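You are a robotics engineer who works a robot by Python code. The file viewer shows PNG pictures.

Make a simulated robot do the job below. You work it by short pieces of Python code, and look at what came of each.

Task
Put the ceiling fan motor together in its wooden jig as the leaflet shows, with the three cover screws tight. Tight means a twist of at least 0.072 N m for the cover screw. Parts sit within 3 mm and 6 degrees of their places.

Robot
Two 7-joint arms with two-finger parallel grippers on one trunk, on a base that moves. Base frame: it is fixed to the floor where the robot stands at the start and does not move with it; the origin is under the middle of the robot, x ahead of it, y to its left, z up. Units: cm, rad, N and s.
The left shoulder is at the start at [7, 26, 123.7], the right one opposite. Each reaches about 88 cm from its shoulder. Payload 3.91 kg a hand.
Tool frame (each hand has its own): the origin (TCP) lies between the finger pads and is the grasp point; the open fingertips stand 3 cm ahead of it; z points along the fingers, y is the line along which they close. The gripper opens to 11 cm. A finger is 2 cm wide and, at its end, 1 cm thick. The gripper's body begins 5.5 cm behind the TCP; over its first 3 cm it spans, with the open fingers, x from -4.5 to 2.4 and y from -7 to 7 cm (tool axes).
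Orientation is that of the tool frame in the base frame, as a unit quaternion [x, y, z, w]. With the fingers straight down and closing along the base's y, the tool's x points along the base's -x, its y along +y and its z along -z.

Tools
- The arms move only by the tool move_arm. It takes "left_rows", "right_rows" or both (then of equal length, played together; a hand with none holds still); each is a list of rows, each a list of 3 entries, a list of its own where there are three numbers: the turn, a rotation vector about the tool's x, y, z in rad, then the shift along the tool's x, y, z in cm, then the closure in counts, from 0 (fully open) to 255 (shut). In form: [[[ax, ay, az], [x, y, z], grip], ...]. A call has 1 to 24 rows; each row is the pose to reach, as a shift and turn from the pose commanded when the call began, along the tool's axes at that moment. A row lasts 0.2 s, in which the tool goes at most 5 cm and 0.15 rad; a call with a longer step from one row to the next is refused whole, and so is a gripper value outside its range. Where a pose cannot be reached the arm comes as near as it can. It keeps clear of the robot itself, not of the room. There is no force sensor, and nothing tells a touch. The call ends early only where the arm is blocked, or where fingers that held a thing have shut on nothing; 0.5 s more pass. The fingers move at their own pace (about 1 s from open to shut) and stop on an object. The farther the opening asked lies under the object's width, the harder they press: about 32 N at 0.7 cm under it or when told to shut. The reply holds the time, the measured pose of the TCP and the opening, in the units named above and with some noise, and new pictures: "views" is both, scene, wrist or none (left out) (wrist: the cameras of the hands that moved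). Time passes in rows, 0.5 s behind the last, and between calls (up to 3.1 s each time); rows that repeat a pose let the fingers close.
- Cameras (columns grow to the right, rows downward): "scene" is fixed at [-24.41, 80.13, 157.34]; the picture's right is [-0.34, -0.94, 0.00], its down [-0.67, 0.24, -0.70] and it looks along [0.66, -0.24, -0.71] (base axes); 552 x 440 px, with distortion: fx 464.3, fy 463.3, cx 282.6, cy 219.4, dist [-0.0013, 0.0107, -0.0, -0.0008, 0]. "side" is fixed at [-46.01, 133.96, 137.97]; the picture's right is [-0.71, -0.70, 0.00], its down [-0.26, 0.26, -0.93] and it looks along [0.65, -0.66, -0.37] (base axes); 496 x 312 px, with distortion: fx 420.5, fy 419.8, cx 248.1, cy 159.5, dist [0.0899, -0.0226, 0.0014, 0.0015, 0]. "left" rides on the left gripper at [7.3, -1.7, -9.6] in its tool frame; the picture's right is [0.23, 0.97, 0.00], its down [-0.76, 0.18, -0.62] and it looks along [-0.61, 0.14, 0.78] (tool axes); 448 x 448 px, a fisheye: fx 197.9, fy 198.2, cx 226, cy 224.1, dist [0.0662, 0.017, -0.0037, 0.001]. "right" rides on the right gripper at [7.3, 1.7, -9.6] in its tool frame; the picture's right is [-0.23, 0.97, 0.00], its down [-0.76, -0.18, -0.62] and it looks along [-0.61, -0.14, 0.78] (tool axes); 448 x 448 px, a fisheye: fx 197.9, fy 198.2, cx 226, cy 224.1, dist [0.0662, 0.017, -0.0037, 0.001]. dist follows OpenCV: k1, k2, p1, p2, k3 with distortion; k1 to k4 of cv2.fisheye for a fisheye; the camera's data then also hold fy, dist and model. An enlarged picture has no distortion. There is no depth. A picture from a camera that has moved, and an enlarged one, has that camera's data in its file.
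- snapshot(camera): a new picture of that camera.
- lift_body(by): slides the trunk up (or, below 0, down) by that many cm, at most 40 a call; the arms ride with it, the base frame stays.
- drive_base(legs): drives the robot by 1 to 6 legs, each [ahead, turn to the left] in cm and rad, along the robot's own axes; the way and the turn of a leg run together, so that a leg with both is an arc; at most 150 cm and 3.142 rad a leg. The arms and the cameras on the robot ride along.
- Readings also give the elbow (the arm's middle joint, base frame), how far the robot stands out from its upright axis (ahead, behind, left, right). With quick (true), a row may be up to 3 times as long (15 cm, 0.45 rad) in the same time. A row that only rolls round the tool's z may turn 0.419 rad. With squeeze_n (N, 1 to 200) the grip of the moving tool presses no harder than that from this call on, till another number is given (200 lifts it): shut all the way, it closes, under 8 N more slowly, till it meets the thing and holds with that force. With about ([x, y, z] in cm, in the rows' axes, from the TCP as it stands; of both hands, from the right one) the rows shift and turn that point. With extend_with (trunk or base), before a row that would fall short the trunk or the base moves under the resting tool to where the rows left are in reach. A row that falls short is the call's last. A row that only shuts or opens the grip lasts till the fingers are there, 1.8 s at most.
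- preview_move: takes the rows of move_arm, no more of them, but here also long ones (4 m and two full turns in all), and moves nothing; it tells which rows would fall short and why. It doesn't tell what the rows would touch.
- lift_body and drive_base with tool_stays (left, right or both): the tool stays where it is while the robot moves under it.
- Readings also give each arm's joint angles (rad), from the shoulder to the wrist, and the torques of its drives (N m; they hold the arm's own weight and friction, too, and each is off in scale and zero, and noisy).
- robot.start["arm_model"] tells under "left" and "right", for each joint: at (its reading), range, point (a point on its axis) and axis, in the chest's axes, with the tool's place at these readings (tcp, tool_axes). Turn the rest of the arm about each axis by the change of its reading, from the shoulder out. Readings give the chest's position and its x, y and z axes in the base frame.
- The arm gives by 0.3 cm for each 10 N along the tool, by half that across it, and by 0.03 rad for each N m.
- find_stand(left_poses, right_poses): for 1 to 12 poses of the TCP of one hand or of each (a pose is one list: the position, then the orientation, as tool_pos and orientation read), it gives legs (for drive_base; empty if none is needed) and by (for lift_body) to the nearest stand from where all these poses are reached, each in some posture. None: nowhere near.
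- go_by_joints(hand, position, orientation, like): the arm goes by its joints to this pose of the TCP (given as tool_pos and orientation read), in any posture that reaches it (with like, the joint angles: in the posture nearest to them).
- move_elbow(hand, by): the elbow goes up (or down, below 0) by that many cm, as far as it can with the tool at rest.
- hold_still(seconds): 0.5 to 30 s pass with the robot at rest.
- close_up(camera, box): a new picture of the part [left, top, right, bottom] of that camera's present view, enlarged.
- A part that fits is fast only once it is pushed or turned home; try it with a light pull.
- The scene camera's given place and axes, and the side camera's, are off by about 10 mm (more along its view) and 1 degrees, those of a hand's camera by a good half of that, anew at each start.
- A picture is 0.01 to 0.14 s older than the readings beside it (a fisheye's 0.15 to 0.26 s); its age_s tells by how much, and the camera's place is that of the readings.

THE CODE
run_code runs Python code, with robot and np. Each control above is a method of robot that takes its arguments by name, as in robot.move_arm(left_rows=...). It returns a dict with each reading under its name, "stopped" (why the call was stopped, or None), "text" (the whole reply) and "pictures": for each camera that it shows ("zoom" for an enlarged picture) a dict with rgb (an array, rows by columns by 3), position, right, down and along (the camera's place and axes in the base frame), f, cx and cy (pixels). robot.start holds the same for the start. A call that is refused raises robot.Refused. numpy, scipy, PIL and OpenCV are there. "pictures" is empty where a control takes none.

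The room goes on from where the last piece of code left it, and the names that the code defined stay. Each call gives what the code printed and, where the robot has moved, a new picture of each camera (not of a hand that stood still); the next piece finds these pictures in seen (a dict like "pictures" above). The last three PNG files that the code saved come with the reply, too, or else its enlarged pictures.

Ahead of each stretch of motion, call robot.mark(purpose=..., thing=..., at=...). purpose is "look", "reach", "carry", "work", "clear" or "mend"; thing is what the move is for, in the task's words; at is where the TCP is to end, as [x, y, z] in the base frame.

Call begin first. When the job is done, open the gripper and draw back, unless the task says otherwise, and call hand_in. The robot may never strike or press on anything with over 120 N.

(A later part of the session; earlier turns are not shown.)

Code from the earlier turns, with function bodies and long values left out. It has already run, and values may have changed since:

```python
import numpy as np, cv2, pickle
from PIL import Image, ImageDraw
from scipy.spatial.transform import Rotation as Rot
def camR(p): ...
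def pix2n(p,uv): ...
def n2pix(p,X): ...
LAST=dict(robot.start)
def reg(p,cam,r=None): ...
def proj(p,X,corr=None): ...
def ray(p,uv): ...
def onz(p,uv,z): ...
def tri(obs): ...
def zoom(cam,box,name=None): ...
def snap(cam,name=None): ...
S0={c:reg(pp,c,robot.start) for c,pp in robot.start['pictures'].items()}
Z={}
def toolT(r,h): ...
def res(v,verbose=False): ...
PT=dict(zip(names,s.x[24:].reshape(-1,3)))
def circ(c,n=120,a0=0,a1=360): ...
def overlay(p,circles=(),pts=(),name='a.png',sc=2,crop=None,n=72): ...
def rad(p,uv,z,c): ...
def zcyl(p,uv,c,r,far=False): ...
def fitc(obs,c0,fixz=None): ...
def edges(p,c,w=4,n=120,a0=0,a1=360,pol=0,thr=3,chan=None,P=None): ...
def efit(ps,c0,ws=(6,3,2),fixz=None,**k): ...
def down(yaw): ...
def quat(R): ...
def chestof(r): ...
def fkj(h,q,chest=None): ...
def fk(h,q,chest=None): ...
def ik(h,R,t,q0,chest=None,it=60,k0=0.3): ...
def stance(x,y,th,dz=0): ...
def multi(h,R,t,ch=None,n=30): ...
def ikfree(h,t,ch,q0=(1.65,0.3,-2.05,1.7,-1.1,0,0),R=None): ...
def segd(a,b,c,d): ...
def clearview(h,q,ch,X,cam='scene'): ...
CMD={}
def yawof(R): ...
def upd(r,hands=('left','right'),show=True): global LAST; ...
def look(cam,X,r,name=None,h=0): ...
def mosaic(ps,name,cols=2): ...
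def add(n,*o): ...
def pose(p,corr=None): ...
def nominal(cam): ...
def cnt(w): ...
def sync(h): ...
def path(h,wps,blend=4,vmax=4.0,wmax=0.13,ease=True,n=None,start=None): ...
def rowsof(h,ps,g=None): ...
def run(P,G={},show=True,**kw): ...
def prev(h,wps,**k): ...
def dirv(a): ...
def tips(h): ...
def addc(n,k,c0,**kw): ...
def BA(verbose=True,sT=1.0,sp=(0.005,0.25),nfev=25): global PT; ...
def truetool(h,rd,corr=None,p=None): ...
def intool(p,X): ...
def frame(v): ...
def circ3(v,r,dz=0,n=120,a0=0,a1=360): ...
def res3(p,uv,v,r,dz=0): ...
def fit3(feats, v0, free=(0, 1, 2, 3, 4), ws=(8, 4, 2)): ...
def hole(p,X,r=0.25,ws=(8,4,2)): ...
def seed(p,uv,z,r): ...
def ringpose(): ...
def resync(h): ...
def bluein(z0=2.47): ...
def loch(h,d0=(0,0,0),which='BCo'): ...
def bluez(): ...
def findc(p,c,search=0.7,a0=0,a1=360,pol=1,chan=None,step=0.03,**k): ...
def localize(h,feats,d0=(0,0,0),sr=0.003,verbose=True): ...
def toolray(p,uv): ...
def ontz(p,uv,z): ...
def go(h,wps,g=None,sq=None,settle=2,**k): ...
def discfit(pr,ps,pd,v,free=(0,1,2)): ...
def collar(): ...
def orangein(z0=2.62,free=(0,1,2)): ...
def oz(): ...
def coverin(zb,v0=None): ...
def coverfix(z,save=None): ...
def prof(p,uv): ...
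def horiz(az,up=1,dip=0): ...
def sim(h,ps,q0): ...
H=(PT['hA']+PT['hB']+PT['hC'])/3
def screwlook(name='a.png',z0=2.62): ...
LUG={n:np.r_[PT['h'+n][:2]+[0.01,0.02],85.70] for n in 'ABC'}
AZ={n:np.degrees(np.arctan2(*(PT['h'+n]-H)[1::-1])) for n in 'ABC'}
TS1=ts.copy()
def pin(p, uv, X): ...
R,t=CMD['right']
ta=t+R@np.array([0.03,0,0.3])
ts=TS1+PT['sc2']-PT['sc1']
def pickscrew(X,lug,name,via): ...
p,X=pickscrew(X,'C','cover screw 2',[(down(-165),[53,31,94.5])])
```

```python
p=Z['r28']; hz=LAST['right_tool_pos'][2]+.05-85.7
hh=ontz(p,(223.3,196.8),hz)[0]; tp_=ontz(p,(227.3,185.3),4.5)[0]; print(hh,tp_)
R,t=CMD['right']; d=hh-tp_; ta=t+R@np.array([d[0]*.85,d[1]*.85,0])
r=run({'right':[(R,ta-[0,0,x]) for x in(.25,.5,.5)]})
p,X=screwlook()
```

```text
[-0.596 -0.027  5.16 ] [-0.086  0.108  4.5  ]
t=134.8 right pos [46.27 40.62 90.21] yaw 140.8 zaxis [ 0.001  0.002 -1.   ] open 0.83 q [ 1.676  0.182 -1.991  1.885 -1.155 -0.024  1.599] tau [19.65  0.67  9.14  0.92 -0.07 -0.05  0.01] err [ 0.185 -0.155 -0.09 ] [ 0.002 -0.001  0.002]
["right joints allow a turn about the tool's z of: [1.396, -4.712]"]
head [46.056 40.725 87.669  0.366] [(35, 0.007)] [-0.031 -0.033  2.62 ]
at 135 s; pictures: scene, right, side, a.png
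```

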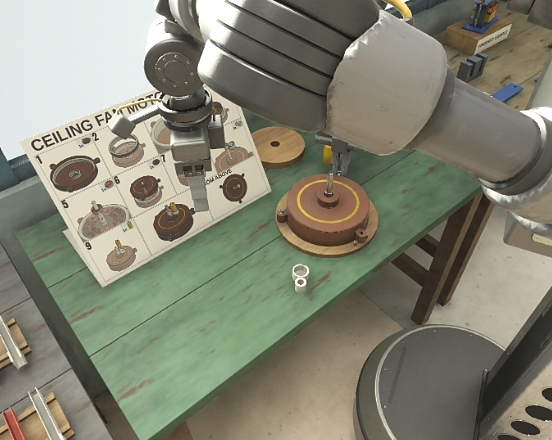

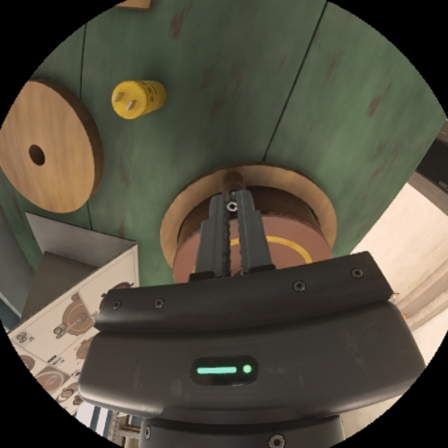

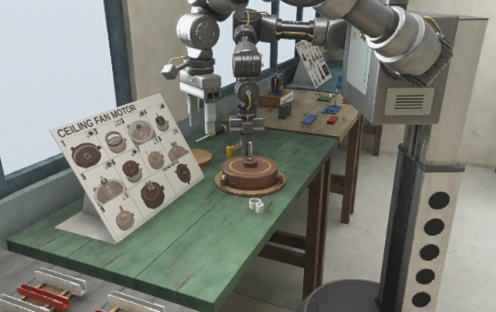

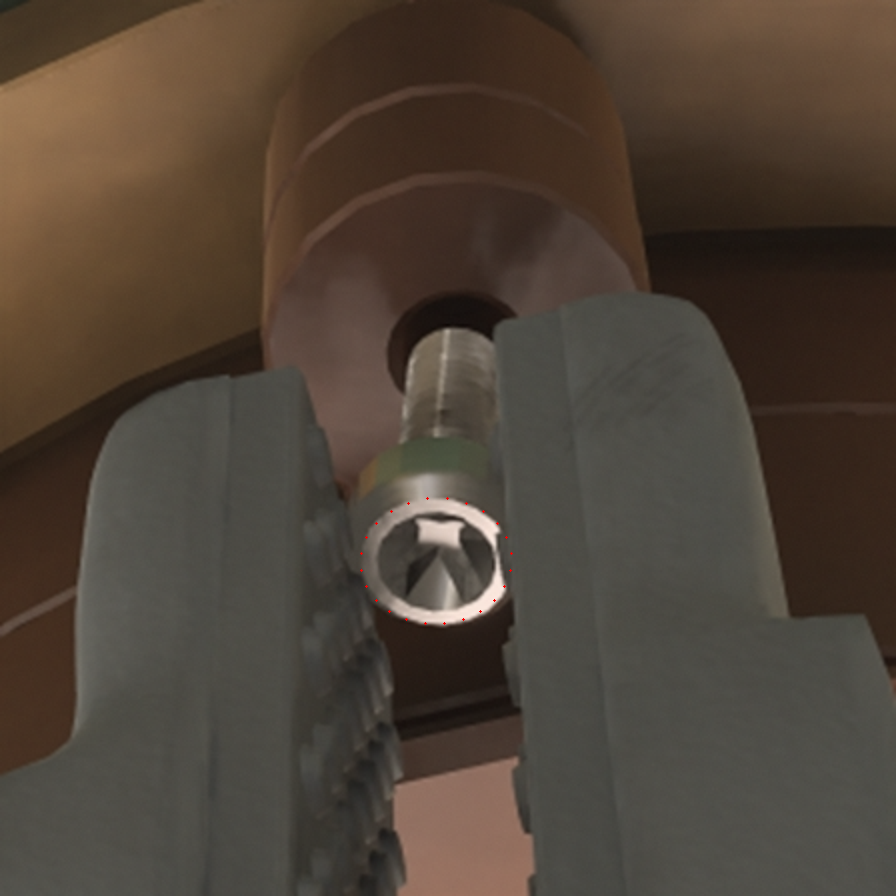

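```python
R,t=CMD['right']
r=run({'right':[(R,t+R@np.array([.05,.01+.06*z,z])) for z in(.1,.4,.8,1.15,1.15)]})
p,X=screwlook()
```

```text
t=136.2 right pos [46.19 40.57 89.26] yaw 140.8 zaxis [ 0. -0. -1.] open 0.83 q [ 1.653  0.178 -2.002  1.873 -1.148 -0.044  1.588] tau [20.97  0.29  9.11  0.23 -0.02 -0.13  0.04] err [ 0.117 -0.112  0.11 ] [0.    0.    0.002]
["right joints allow a turn about the tool's z of: [1.396, -4.712]"]
head [46.018 40.635 86.666  0.367] [(34, 0.005)] [-0.035 -0.028  2.62 ]
at 136 s; pictures: scene, right, side, a.png
```

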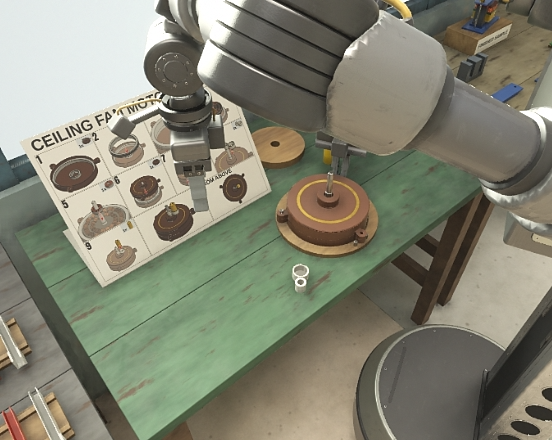

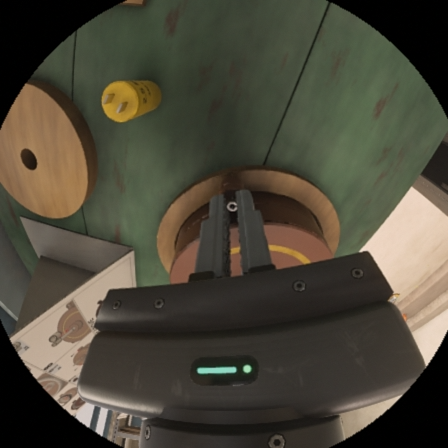

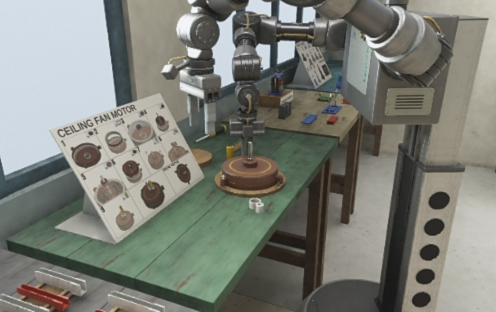

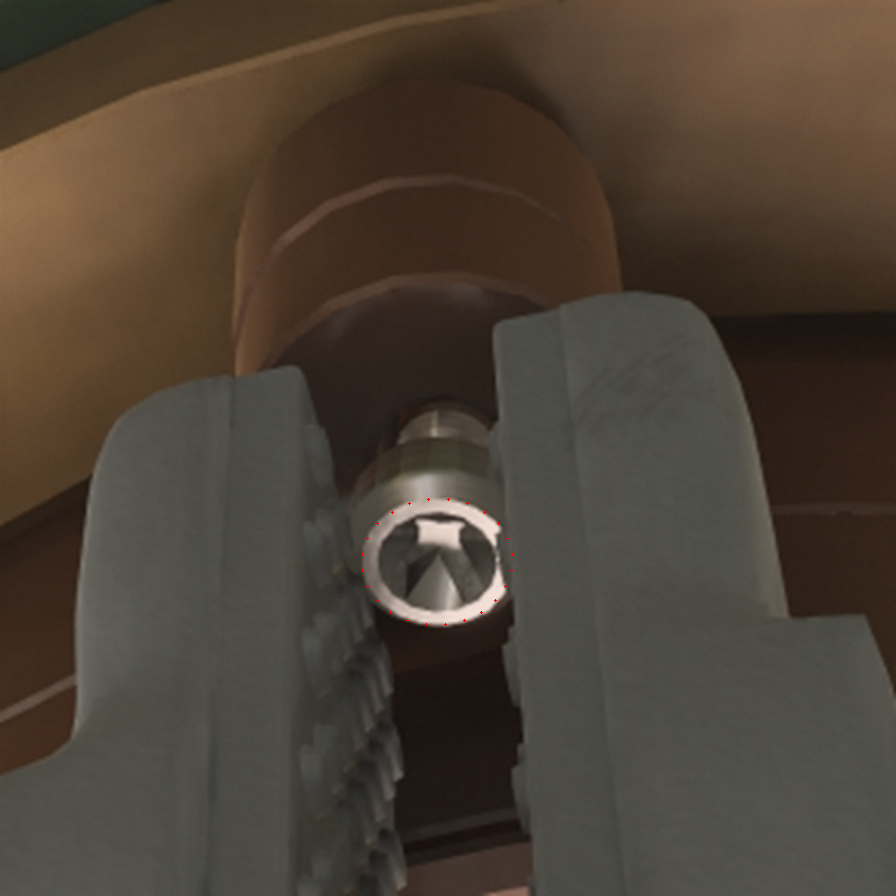

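```python
R,t=CMD['right']; ta=t+R@np.array([0.02,0,0.2])
r=run({'right':[(R,ta)]*3},{'right':[255,255,cnt(2.0)]})
p,X=screwlook('c.png'); Z['r29C']=p
robot.mark(purpose='reach',thing='cover screw 3',at=[65.35,23.6,86.45])
ts=TS1+PT['sc3']-PT['sc1']+[-.3,0,0]
r=go('right',[(None,ta+.6*dirv(AZ['C'])+[0,0,6]),(down(-160),[54,30,94.5]),(down(-99),ts+[0,0,7]),(None,ts)],blend=2.5,wmax=.14,g=[cnt(2)]*2+[cnt(3)])
p,X=screwlook('b.png')
p,X=pickscrew(X,'A','cover screw 3',[(down(-40),[46,33,94.5])]); Z['r30']=p
Z['s30']=look('scene',LUG['A'],2);Z['d30']=look('side',LUG['A'],2); mosaic([Z['s30'],Z['d30']],'b.png')
```

```text
t=137.7 right pos [46.1  40.63 89.14] yaw 140.8 zaxis [ 0. -0. -1.] open 2.0 q [ 1.649  0.176 -2.002  1.868 -1.148 -0.044  1.587] tau [19.93  0.94  9.27  1.17 -0.08 -0.13  0.09] err [ 0.011 -0.039  0.19 ] [0.    0.    0.002]
["right joints allow a turn about the tool's z of: [1.396, -4.712]"]
head [45.941 40.521 86.484  0.371] [(40, 0.002)] [0.03  0.077 2.62 ]
t=143.0 right pos [65.47 23.82 86.21] yaw -99.1 zaxis [ 0.     0.003 -1.   ] open 3.01 q [ 1.649  0.806 -2.129  1.909 -1.073 -0.11  -1.117] tau [17.65 -0.37  8.77  0.64 -0.19  0.03  0.04] err [ 0.346  0.054 -0.067] [ 0.003 -0.    -0.001]
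["right joints allow a turn about the tool's z of: [4.189, -1.92]"]
head [65.178 23.678 83.732  0.371] [(40, 0.001)] [ 0.048 -0.112  2.62 ]
t=144.0 right pos [65.37 23.87 86.31] yaw -99.1 zaxis [ 0.     0.003 -1.   ] open 1.98 q [ 1.651  0.803 -2.128  1.911 -1.077 -0.108 -1.112] tau [17.72 -1.11  8.76  0.89  0.03 -0.07  0.1 ] err [0.328 0.012 0.033] [ 0.003 -0.    -0.001]
["right joints allow a turn about the tool's z of: [4.189, -1.92]"]
head [65.289 23.553 83.764  0.368] [(40, 0.001)] [-0.072 -0.003  2.62 ]
t=144.9 right pos [65.35 23.82 86.29] yaw -99.1 zaxis [ 0.     0.003 -1.   ] open 0.75 q [ 1.649  0.803 -2.128  1.911 -1.077 -0.108 -1.112] tau [17.19 -1.    9.21  0.51  0.02  0.01  0.01] err [ 0.31  -0.038  0.013] [ 0.003 -0.    -0.001]
["right joints allow a turn about the tool's z of: [4.189, -1.92]"]
t=149.7 right pos [28.81 43.18 90.78] yaw 20.7 zaxis [-0.003  0.004 -1.   ] open 0.75 q [ 1.703 -0.246 -1.963  1.876 -1.124 -0.005 -2.168] tau [16.34  2.05  8.84  0.78 -0.01 -0.12  0.02] err [-0.024 -0.1   -0.02 ] [ 0.004  0.003 -0.   ]
["right joints allow a turn about the tool's z of: [5.236, -0.873]"]
head [29.002 43.201 88.201  0.368] [(34, 0.002)] [-0.153 -0.016  2.62 ]
at 150 s; pictures: scene, right, side, c.png, a.png, b.png
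```

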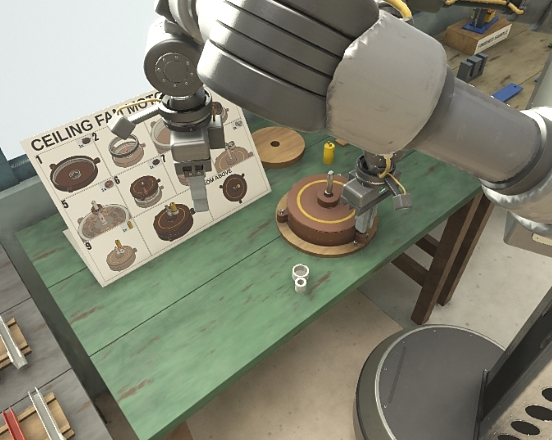

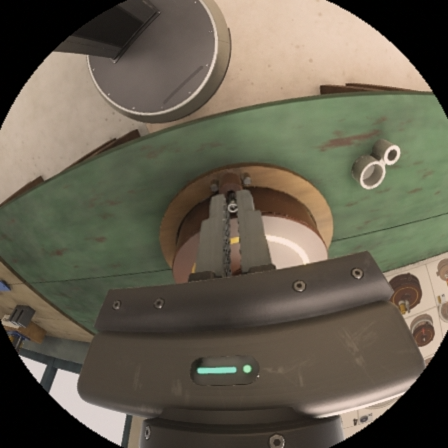

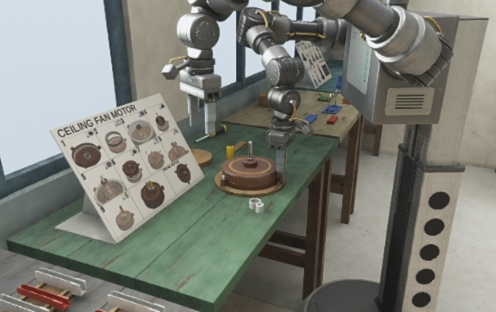

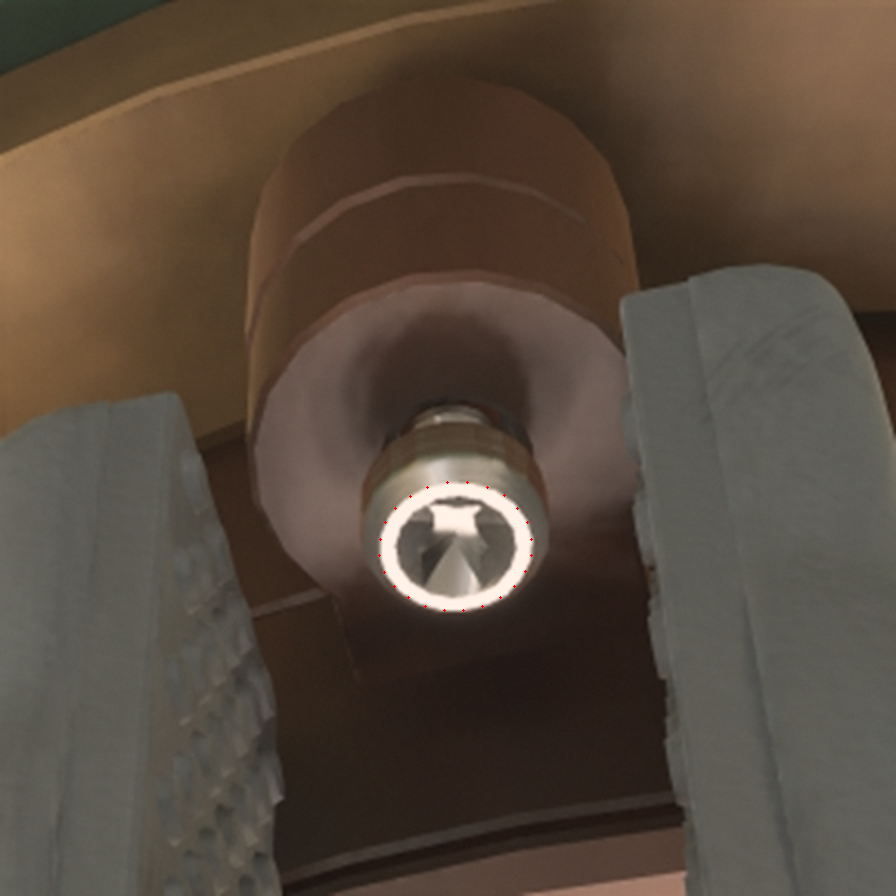

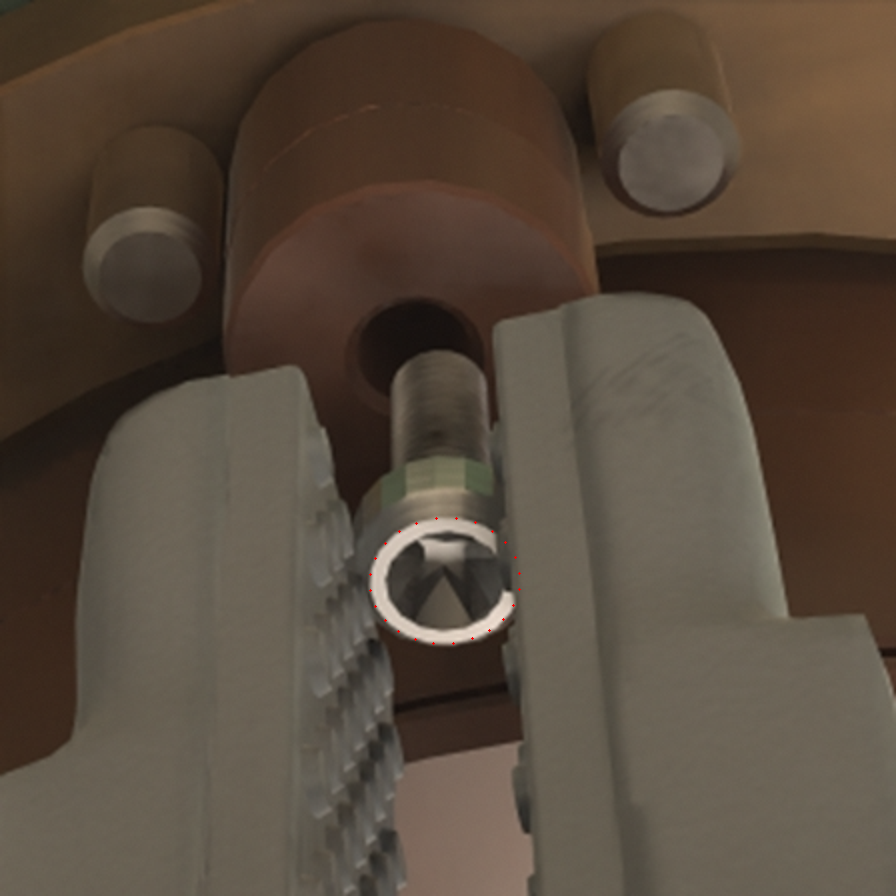

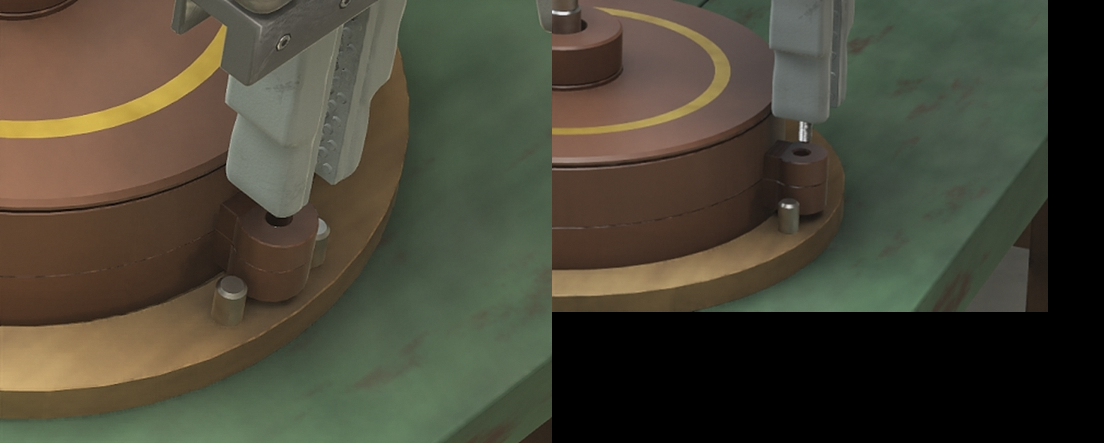

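```python
p=Z['r30']; hz=5.13
hh=ontz(p,(207.8,177.3),hz)[0]; tp_=ontz(p,(219.5,196.5),4.5)[0]; print(hh,tp_)
Z['r30k']=look('right',(PT['clipS']+PT['clipL'])/2,3.5)
R,t=CMD['right']; d=hh-tp_; ta=t+R@np.array([d[0]*.85,d[1]*.85,0])
r=run({'right':[(R,ta-[0,0,x]) for x in(.15,.4,.7,1.1,1.55,1.55)]})
p,X=screwlook()
```

```text
[-0.295 -0.139  5.13 ] [-0.201 -0.002  4.5  ]
t=151.1 right pos [29.12 43.22 89.33] yaw 20.6 zaxis [-0.003  0.004 -1.   ] open 0.75 q [ 1.676 -0.244 -1.99   1.859 -1.114 -0.028 -2.185] tau [16.99  1.17  9.13  0.39  0.07 -0.12  0.  ] err [0.169 0.02  0.08 ] [ 0.004  0.003 -0.002]
["right joints allow a turn about the tool's z of: [5.236, -0.873]"]
head [29.211 43.321 86.756  0.368] [(34, 0.002)] [-0.153 -0.016  2.62 ]
at 151 s; pictures: scene, right, side, a.png
```

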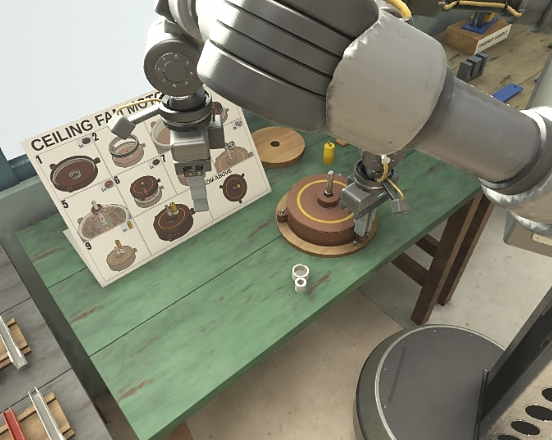

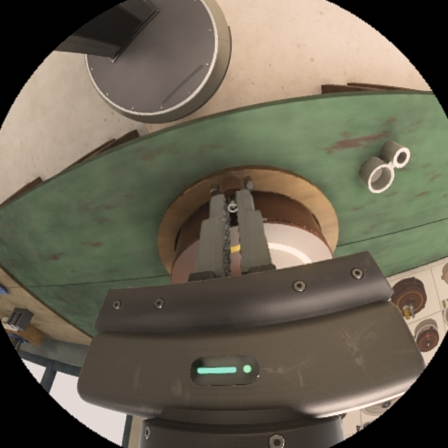

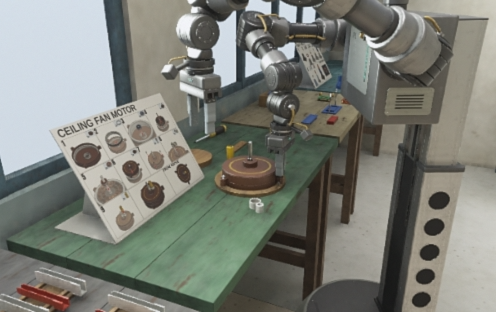

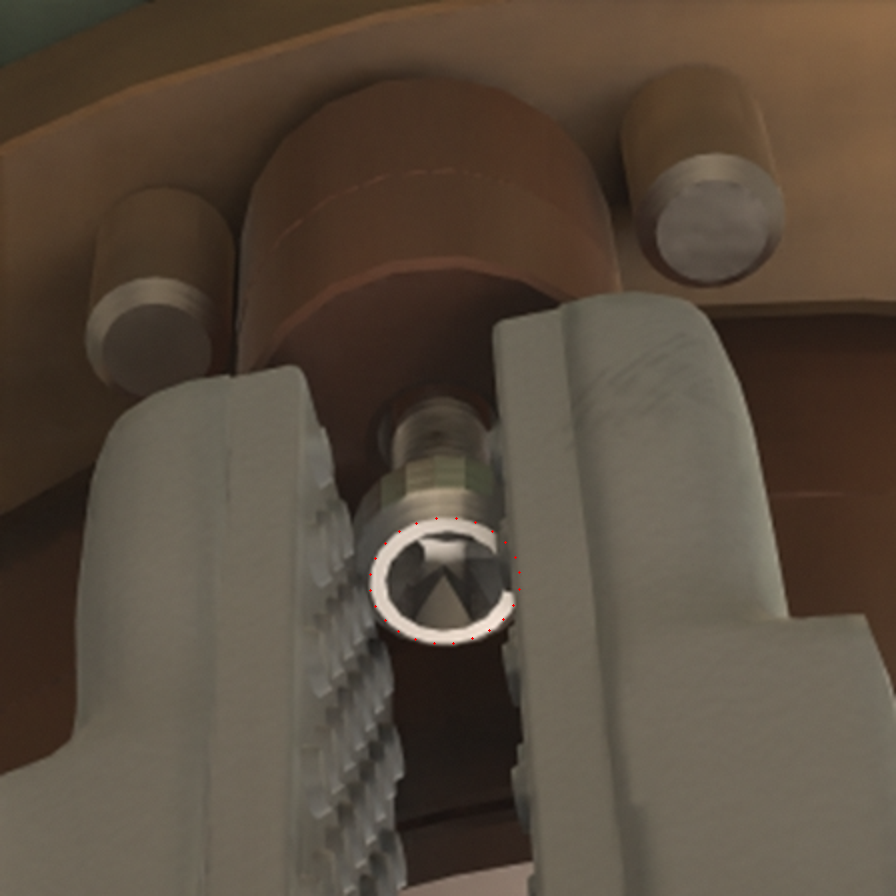

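```python
def crop(p,box,name,sc=4):
    im=Image.fromarray(p['rgb']).crop(box); im.resize((im.width*sc,im.height*sc),Image.BICUBIC).save(name)
crop(S0['scene'],[160,0,420,130],'a.png');crop(S0['side'],[90,40,330,170],'b.png')
```

```text
at 151 s; pictures: a.png, b.png
```

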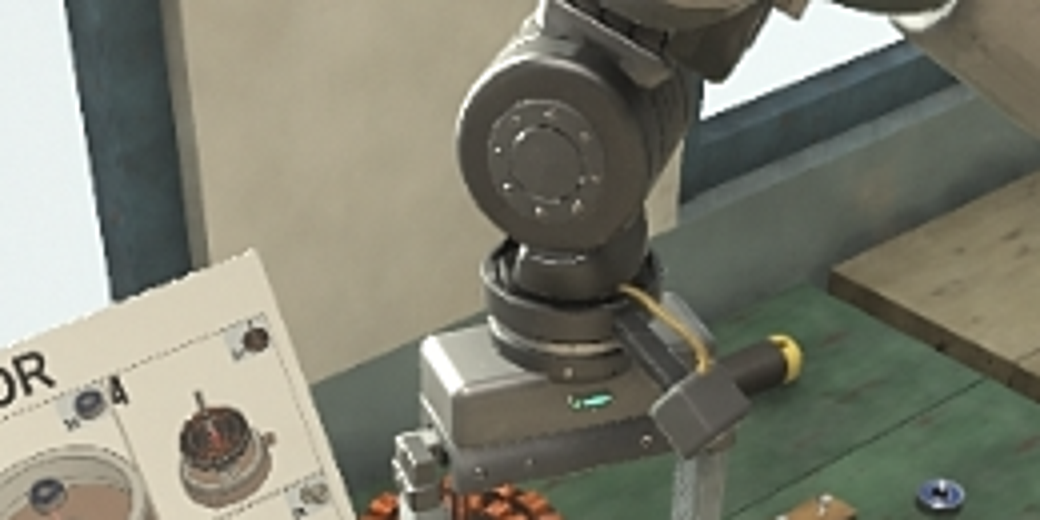

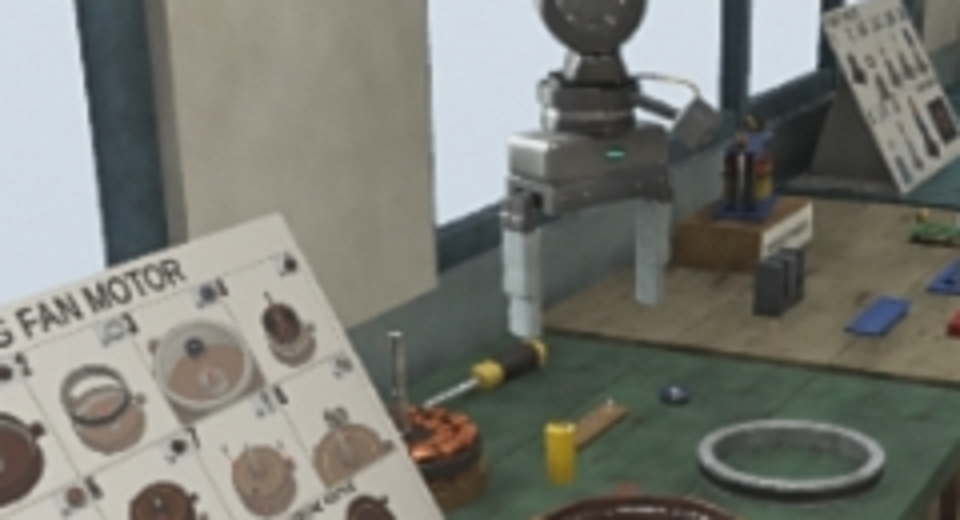

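```python
W,e=tri([(S0['scene'],(160+676/4-.4,230/4-.4)),(S0['side'],(90+439/4-.4,40+287/4-.4))]); print(W,e,W[:2]@[.935,.353])
assert W[:2]@[.935,.353]>96
R,t=CMD['right']; ta=t+R@np.array([0.02,0,0.28])
r=run({'right':[(R,ta)]*3},{'right':[255,255,cnt(2.0)]})
p,X=screwlook('c.png'); Z['r31A']=p
robot.mark(purpose='reach',thing='screwdriver',at=[81.0,25.5,85.5])
wps=[(None,ta+.6*dirv(AZ['A'])+[0,0,6]),(down(-15),[44,33,95]),(down(-80),[80.7,25.5,95]),(None,[80.7,25.5,90.5])]
r=go('right',wps,blend=2.5,wmax=.14,g=[cnt(2)]*3+[cnt(5.5)])
Z['r32']=look('right',[81,24,83.4],5.5);Z['r32t']=look('right',PT['dtip'],1.5); Z['d32']=look('side',[80,28,84],8);Z['r32s']=look('right',[63.9,27.4,82.6],5)
mosaic([Z['r32'],Z['r32t'],Z['d32'],Z['r32s']],'a.png')
Z['s32']=look('scene',[*H[:2],86],11,'b.png')
```

```text
[91.461 23.696 90.382] [0.04913154049608292, 0.04913154049610458] 93.88070180556274
Traceback (most recent call last):
  File "code99", line 3, in <module>
    assert W[:2]@[.935,.353]>96
           ^^^^^^^^^^^^^^^^^^^^
AssertionError
at 151 s; pictures: none, as the robot has not moved
```

```python
R,t=CMD['right']; ta=t+R@np.array([0.02,0,0.28])
r=run({'right':[(R,ta)]*3},{'right':[255,255,cnt(2.0)]})
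p,X=screwlook('c.png'); Z['r31A']=p
robot.mark(purpose='reach',thing='screwdriver',at=[81.0,25.5,85.5])
wps=[(None,ta+.6*dirv(AZ['A'])+[0,0,6]),(down(-15),[44,33,95]),(down(-80),[79.5,25.3,95]),(None,[80.0,25.3,90.5])]
r=go('right',wps,blend=2.5,wmax=.14,g=[cnt(2)]*3+[cnt(5.5)])
Z['r32']=look('right',[81,24,83.4],5.5);Z['r32t']=look('right',PT['dtip'],1.5); Z['d32']=look('side',[80,28,84],8);Z['r32s']=look('right',[63.9,27.4,82.6],5)
mosaic([Z['r32'],Z['r32t'],Z['d32'],Z['r32s']],'a.png')
Z['s32']=look('scene',[*H[:2],86],11,'b.png')
```

```text
t=152.2 right pos [29.   43.02 89.02] yaw 20.6 zaxis [-0.002  0.002 -1.   ] open 1.98 q [ 1.67  -0.248 -1.993  1.859 -1.112 -0.033 -2.183] tau [17.06  0.79  9.36  0.88  0.03  0.01  0.1 ] err [ 0.068 -0.172  0.05 ] [ 0.002  0.002 -0.002]
["right joints allow a turn about the tool's z of: [5.236, -0.873]"]
head [29.107 43.262 86.409  0.369] [(40, 0.001)] [-0.206  0.04   2.62 ]
t=156.4 right pos [79.89 25.18 90.64] yaw -80.0 zaxis [-0.003  0.003 -1.   ] open 5.5 q [ 1.733  0.752 -2.173  1.351 -1.11   0.223 -1.892] tau [21.12 -0.83  8.91 -1.2   0.07 -0.16  0.  ] err [-0.11 -0.12  0.14] [ 0.003  0.003 -0.   ]
["right joints allow a turn about the tool's z of: [5.061, -1.222]"]
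at 156 s; pictures: scene, right, side, c.png, a.png, b.png
```

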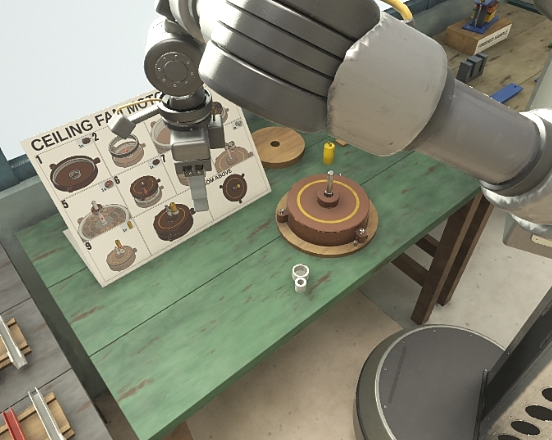

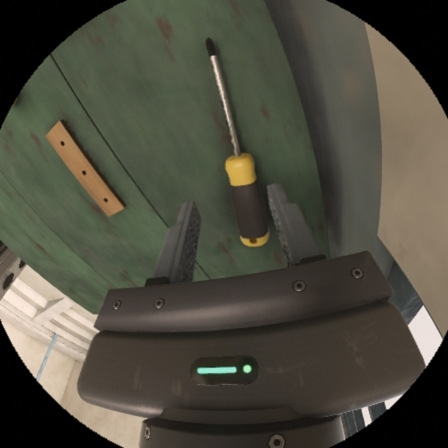

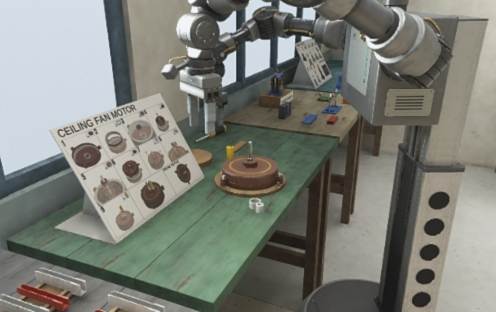

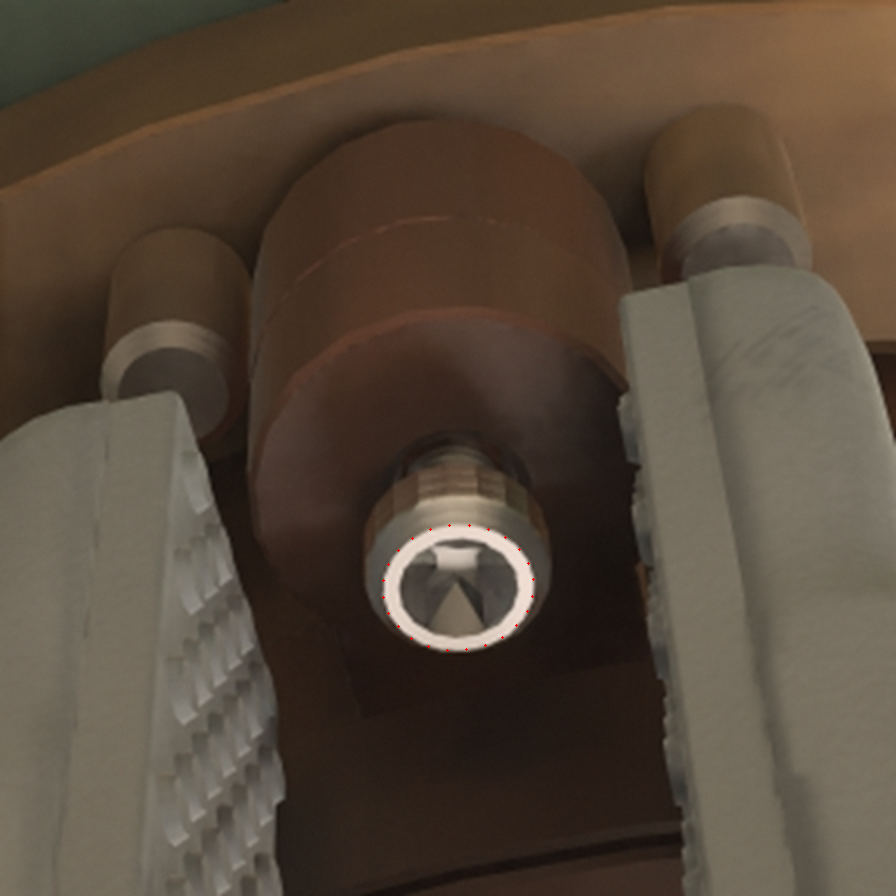

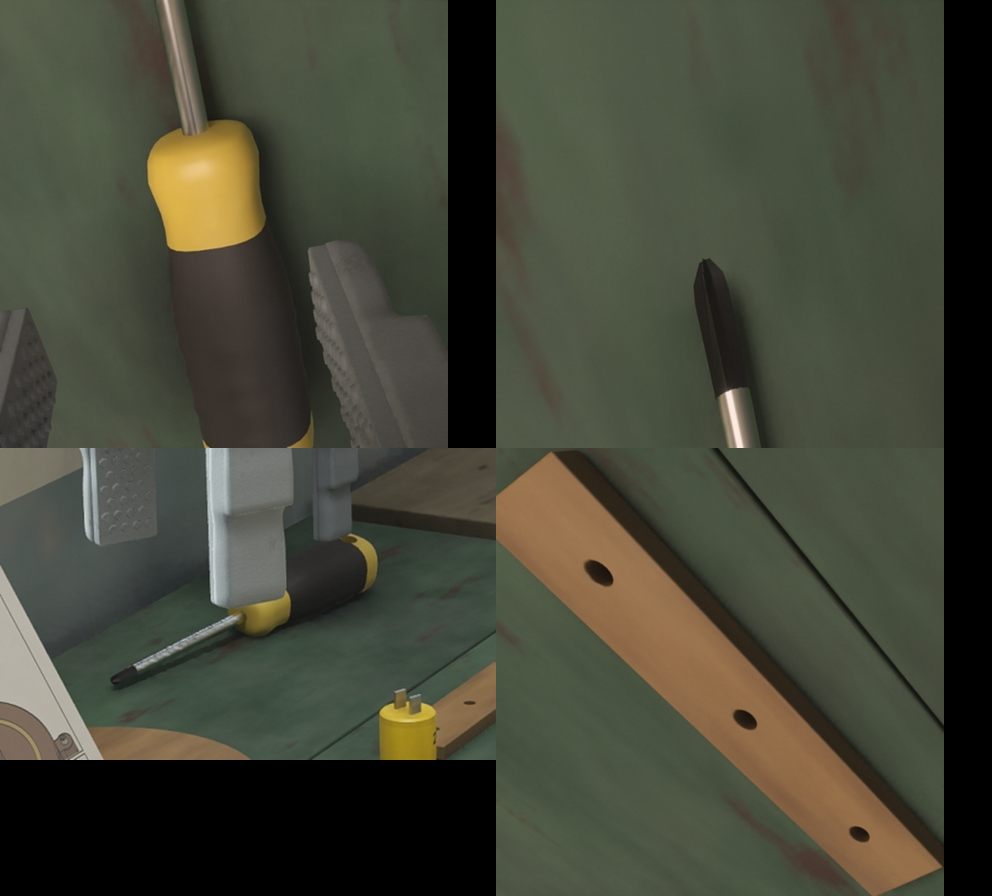

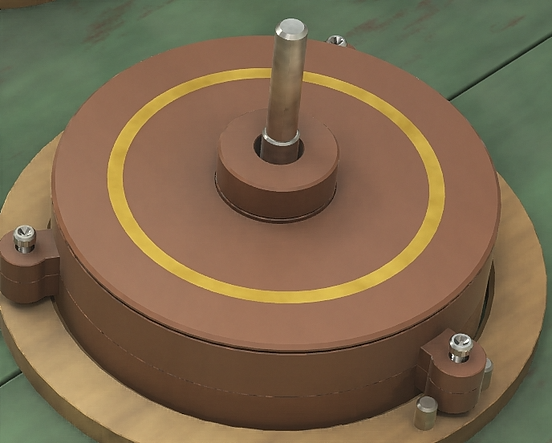

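```python
p=Z['r32']
n_=onz(p,(195.5,128),82.97)[0]; t_=onz(Z['r32t'],(210,259),82.33)[0]; print(n_,t_,PT['dneck'],PT['dtip'],intool(p,n_),intool(p,t_))
for a,b,z in(((148,170),(259,153),83.03),((158,210),(260,190),83.08),((168,247),(266,222),83.15),((172,310),(292,285),83.25),((203,442),(311,412),83.5)):
    A=intool(p,onz(p,[a,b],z)); print(A.mean(0),np.linalg.norm(A[0]-A[1]))
print(onz(Z['r32s'],[(102,125),(249,271),(363,386)],82.58),[PT[f'sc{i}'] for i in(1,2,3)])
print(tri([(p,(195.5,128)),(Z['r26_d'],(136,129)),(Z['d32'],(241,170)),(Z['s2_d'],(277,210))]),truetool('right',LAST,p=p))
```

```text
[80.738 27.452 82.97 ] [78.85  37.652 82.33 ] [80.777 27.448 82.986] [79.017 37.527 82.344] [2.089 1.093 7.77 ] [12.459  1.024  8.449]
[1.277 1.115 7.707] 2.6976147607593717
[0.302 1.062 7.654] 2.570355453707607
[-0.632  1.087  7.58 ] 2.5657036172767698
[-2.496  1.148  7.473] 3.278233900284918
[-7.     1.128  7.206] 3.3911930528701486
[[62.336 31.068 82.58 ]
 [63.798 27.304 82.58 ]
 [65.214 23.518 82.58 ]] [array([62.522, 31.138, 83.827]), array([63.936, 27.392, 83.827]), array([65.384, 23.614, 83.823])]
(array([80.775, 27.497, 82.998]), [0.05156009158544198, 0.08462463891027003, 0.07096169576698942, 0.10627203018882703]) (array([[-0.175,  0.984, -0.003],
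       [ 0.984,  0.175,  0.003],
       [ 0.004, -0.002, -1.   ]]), array([80.049, 25.178, 90.735]))
at 156 s; pictures: none, as the robot has not moved
```

```python
R,t=CMD['right']; td=t+R@np.array([0.1,0.95,5.3]); TD=td.copy(); RD=R.copy()
ps=path('right',[(None,t+R@np.array([0.1,0.95,2.5])),(None,td)],vmax=1.8,blend=1)
r=run({'right':ps+[ps[-1]]*2},{'right':[cnt(4.6)]*(len(ps)+1)+[255]})
def drvright(name):
    R,t=toolT(LAST,'right'); a=look('right',t+R@[0,0,2.3],4); b=look('right',t+R@[11,0,2.9],2); mosaic([a,b],name); return a,b
Z['r33'],Z['r33t']=drvright('b.png')
robot.mark(purpose='carry',thing='screwdriver',at=[31,42,104])
r=go('right',[(None,td+[-.5,0,4])],vmax=1.3,settle=1)
Z['r34'],Z['r34t']=drvright('a.png')
```

```text
t=158.4 right pos [81.15 25.45 85.33] yaw -79.9 zaxis [-0.003  0.003 -1.   ] open 2.7 q [ 1.613  0.709 -2.183  1.22  -1.021  0.225 -1.943] tau [21.43  0.33  7.93 -0.78 -0.12 -0.1   0.13] err [ 0.232 -0.113  0.13 ] [0.003 0.003 0.001]
["right joints allow a turn about the tool's z of: [5.236, -1.222]"]
t=159.8 right pos [80.62 25.38 89.35] yaw -79.9 zaxis [-0.006  0.002 -1.   ] open 2.7 q [ 1.696  0.738 -2.169  1.302 -1.093  0.225 -1.918] tau [22.3  -1.57  8.79 -1.31 -0.05  0.09 -0.02] err [ 0.202 -0.183  0.15 ] [0.002 0.006 0.001]
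["right joints allow a turn about the tool's z of: [5.061, -1.222]"]
at 160 s; pictures: scene, right, side, b.png, a.png
```

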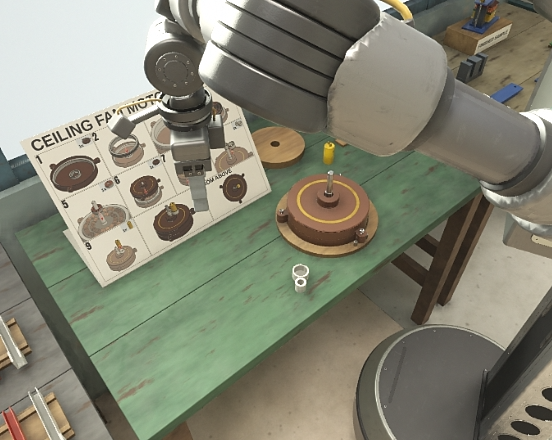

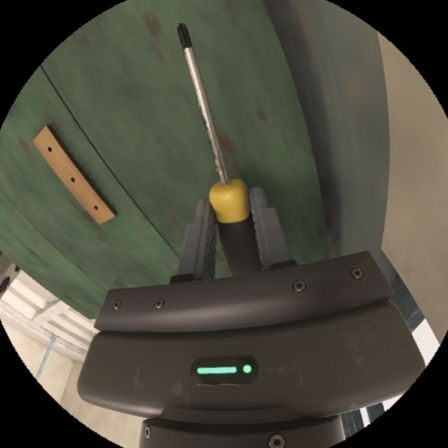

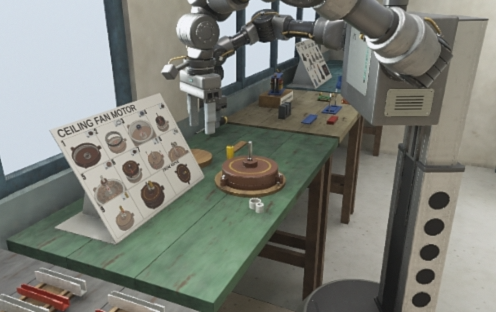

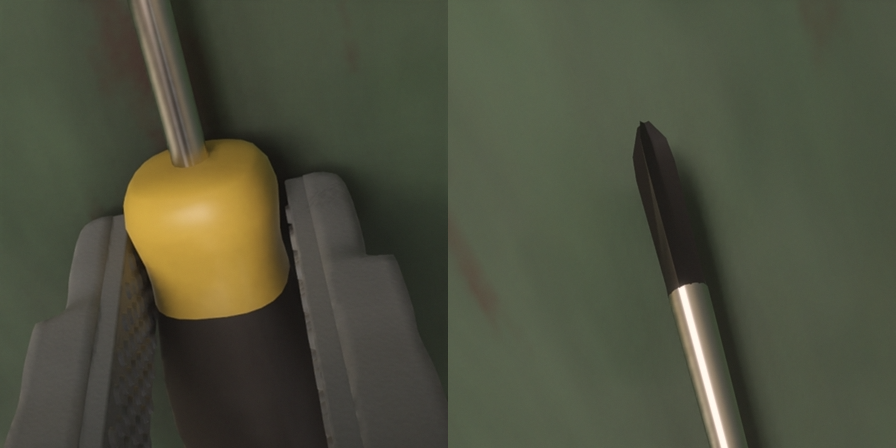

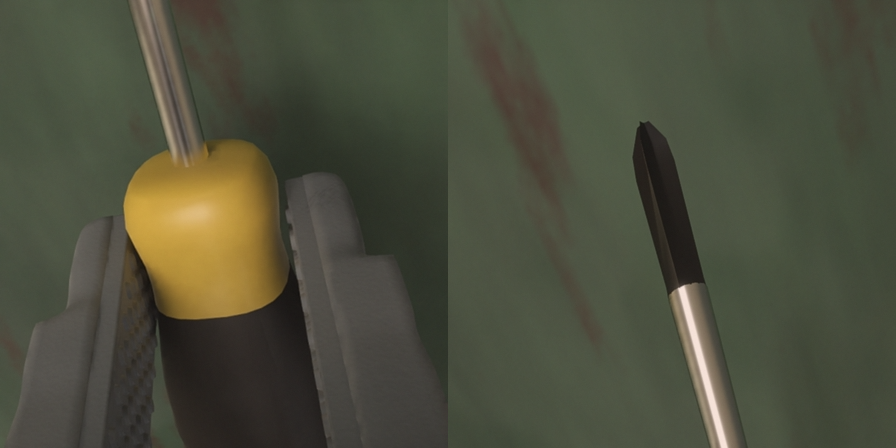

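```python
nR=ontz(Z['r34'],(189,158),2.38)[0]; tR=ontz(Z['r34t'],(194,122),3.05)[0]; aR=(tR-nR)/np.linalg.norm(tR-nR); print(nR,tR,aR,np.linalg.norm(tR-nR))
def align(R,a,b):
    w=np.cross(R@a,b); return Rot.from_rotvec(w/np.linalg.norm(w)*np.arcsin(np.linalg.norm(w))).as_matrix()@R
Rh=align(horiz(150,-1),aR,np.array([0,0,-1.])); TIP0=np.array([29.3,43.0,91.8]); th=TIP0-Rh@tR; print(th,Rh)
wps=[(None,[76,26,95]),(horiz(200,-1,60),[55,32,104.5]),(Rh,th)]
prev('right',wps,wmax=.14)
ps=path('right',wps,wmax=.14)
for R_,t_ in ps[::2]: print(t_,t_+R_@tR,t_+R_@[7.3,1.7,-9.6])
```

```text
[ 2.117 -0.052  2.38 ] [12.488 -0.139  3.05 ] [ 0.998 -0.008  0.064] 10.393046301820828
[ 31.222  41.852 104.459] [[ 0.052 -0.5   -0.864]
 [-0.04  -0.866  0.499]
 [-0.998  0.008 -0.064]]
23 rows: every row is in reach
[79.23  25.681 90.759] [76.925 37.955 87.709] [ 79.637  33.165 100.359]
[74.747 26.358 95.567] [73.387 38.687 92.187] [ 75.932  34.056 104.93 ]
[70.835 27.476 97.337] [72.364 39.42  92.833] [ 74.487  35.38  105.852]
[66.922 28.594 99.107] [71.077 39.341 93.406] [ 72.957  36.002 106.659]
[ 63.009  29.712 100.877] [69.33  38.541 93.995] [ 71.163  35.958 107.422]
[ 59.097  30.83  102.647] [66.958 37.164 94.688] [ 68.946  35.335 108.217]
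[ 55.184  31.947 104.417] [63.848 35.397 95.567] [ 66.178  34.265 109.118]
[ 50.182  33.996 104.492] [57.322 36.167 94.024] [ 62.135  34.263 106.811]
[ 45.126  36.091 104.483] [50.166 37.406 92.73 ] [ 57.166  34.276 104.198]
[ 40.07   38.186 104.475] [42.671 39.053 91.914] [ 51.29   34.397 101.629]
[ 35.014  40.281 104.466] [35.022 41.142 91.639] [44.569 34.774 99.296]
[ 31.222  41.852 104.459] [29.3 43.  91.8] [39.046 35.304 97.808]
at 160 s; pictures: scene, side
```

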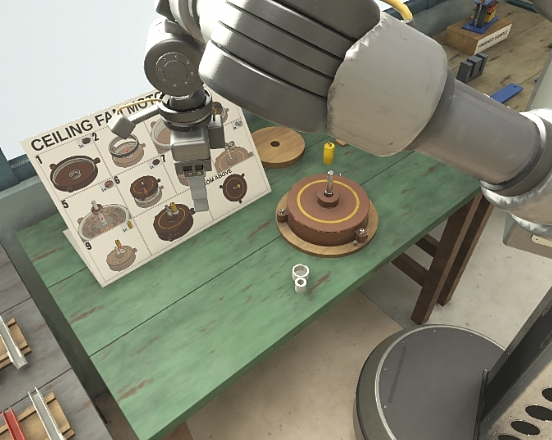

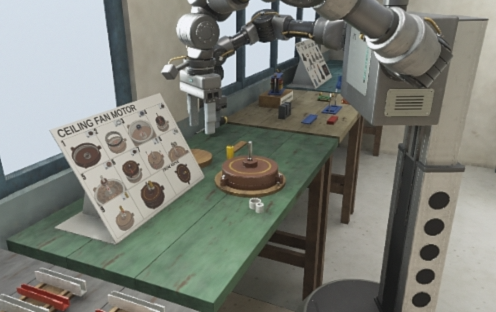

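```python
r=go('right',wps,wmax=.14,settle=1)
Z['r35'],Z['r35t']=drvright('a.png')
Z['s35']=look('scene',TIP0+[0,0,15],4,h=5);Z['d35']=look('side',TIP0+[0,0,15],4,h=6);Z['s35t']=look('scene',TIP0+[0,0,3],3);Z['d35t']=look('side',TIP0+[0,0,3],3)
mosaic([Z[k] for k in('s35','d35','s35t','d35t')],'b.png')
```

```text
t=164.8 right pos [ 31.33  41.76 104.52] yaw 149.8 zaxis [-0.863  0.501 -0.065] open 2.7 q [ 1.021  0.634 -1.443  2.135 -0.271  0.25   1.058] tau [16.09  1.38 10.14  4.68  2.27  0.48 -0.04] err [ 0.108 -0.092  0.061] [ 0.002 -0.001 -0.003]
["right joints allow a turn about the tool's z of: [1.92, -4.014]"]
at 165 s; pictures: scene, right, side, a.png, b.png
```

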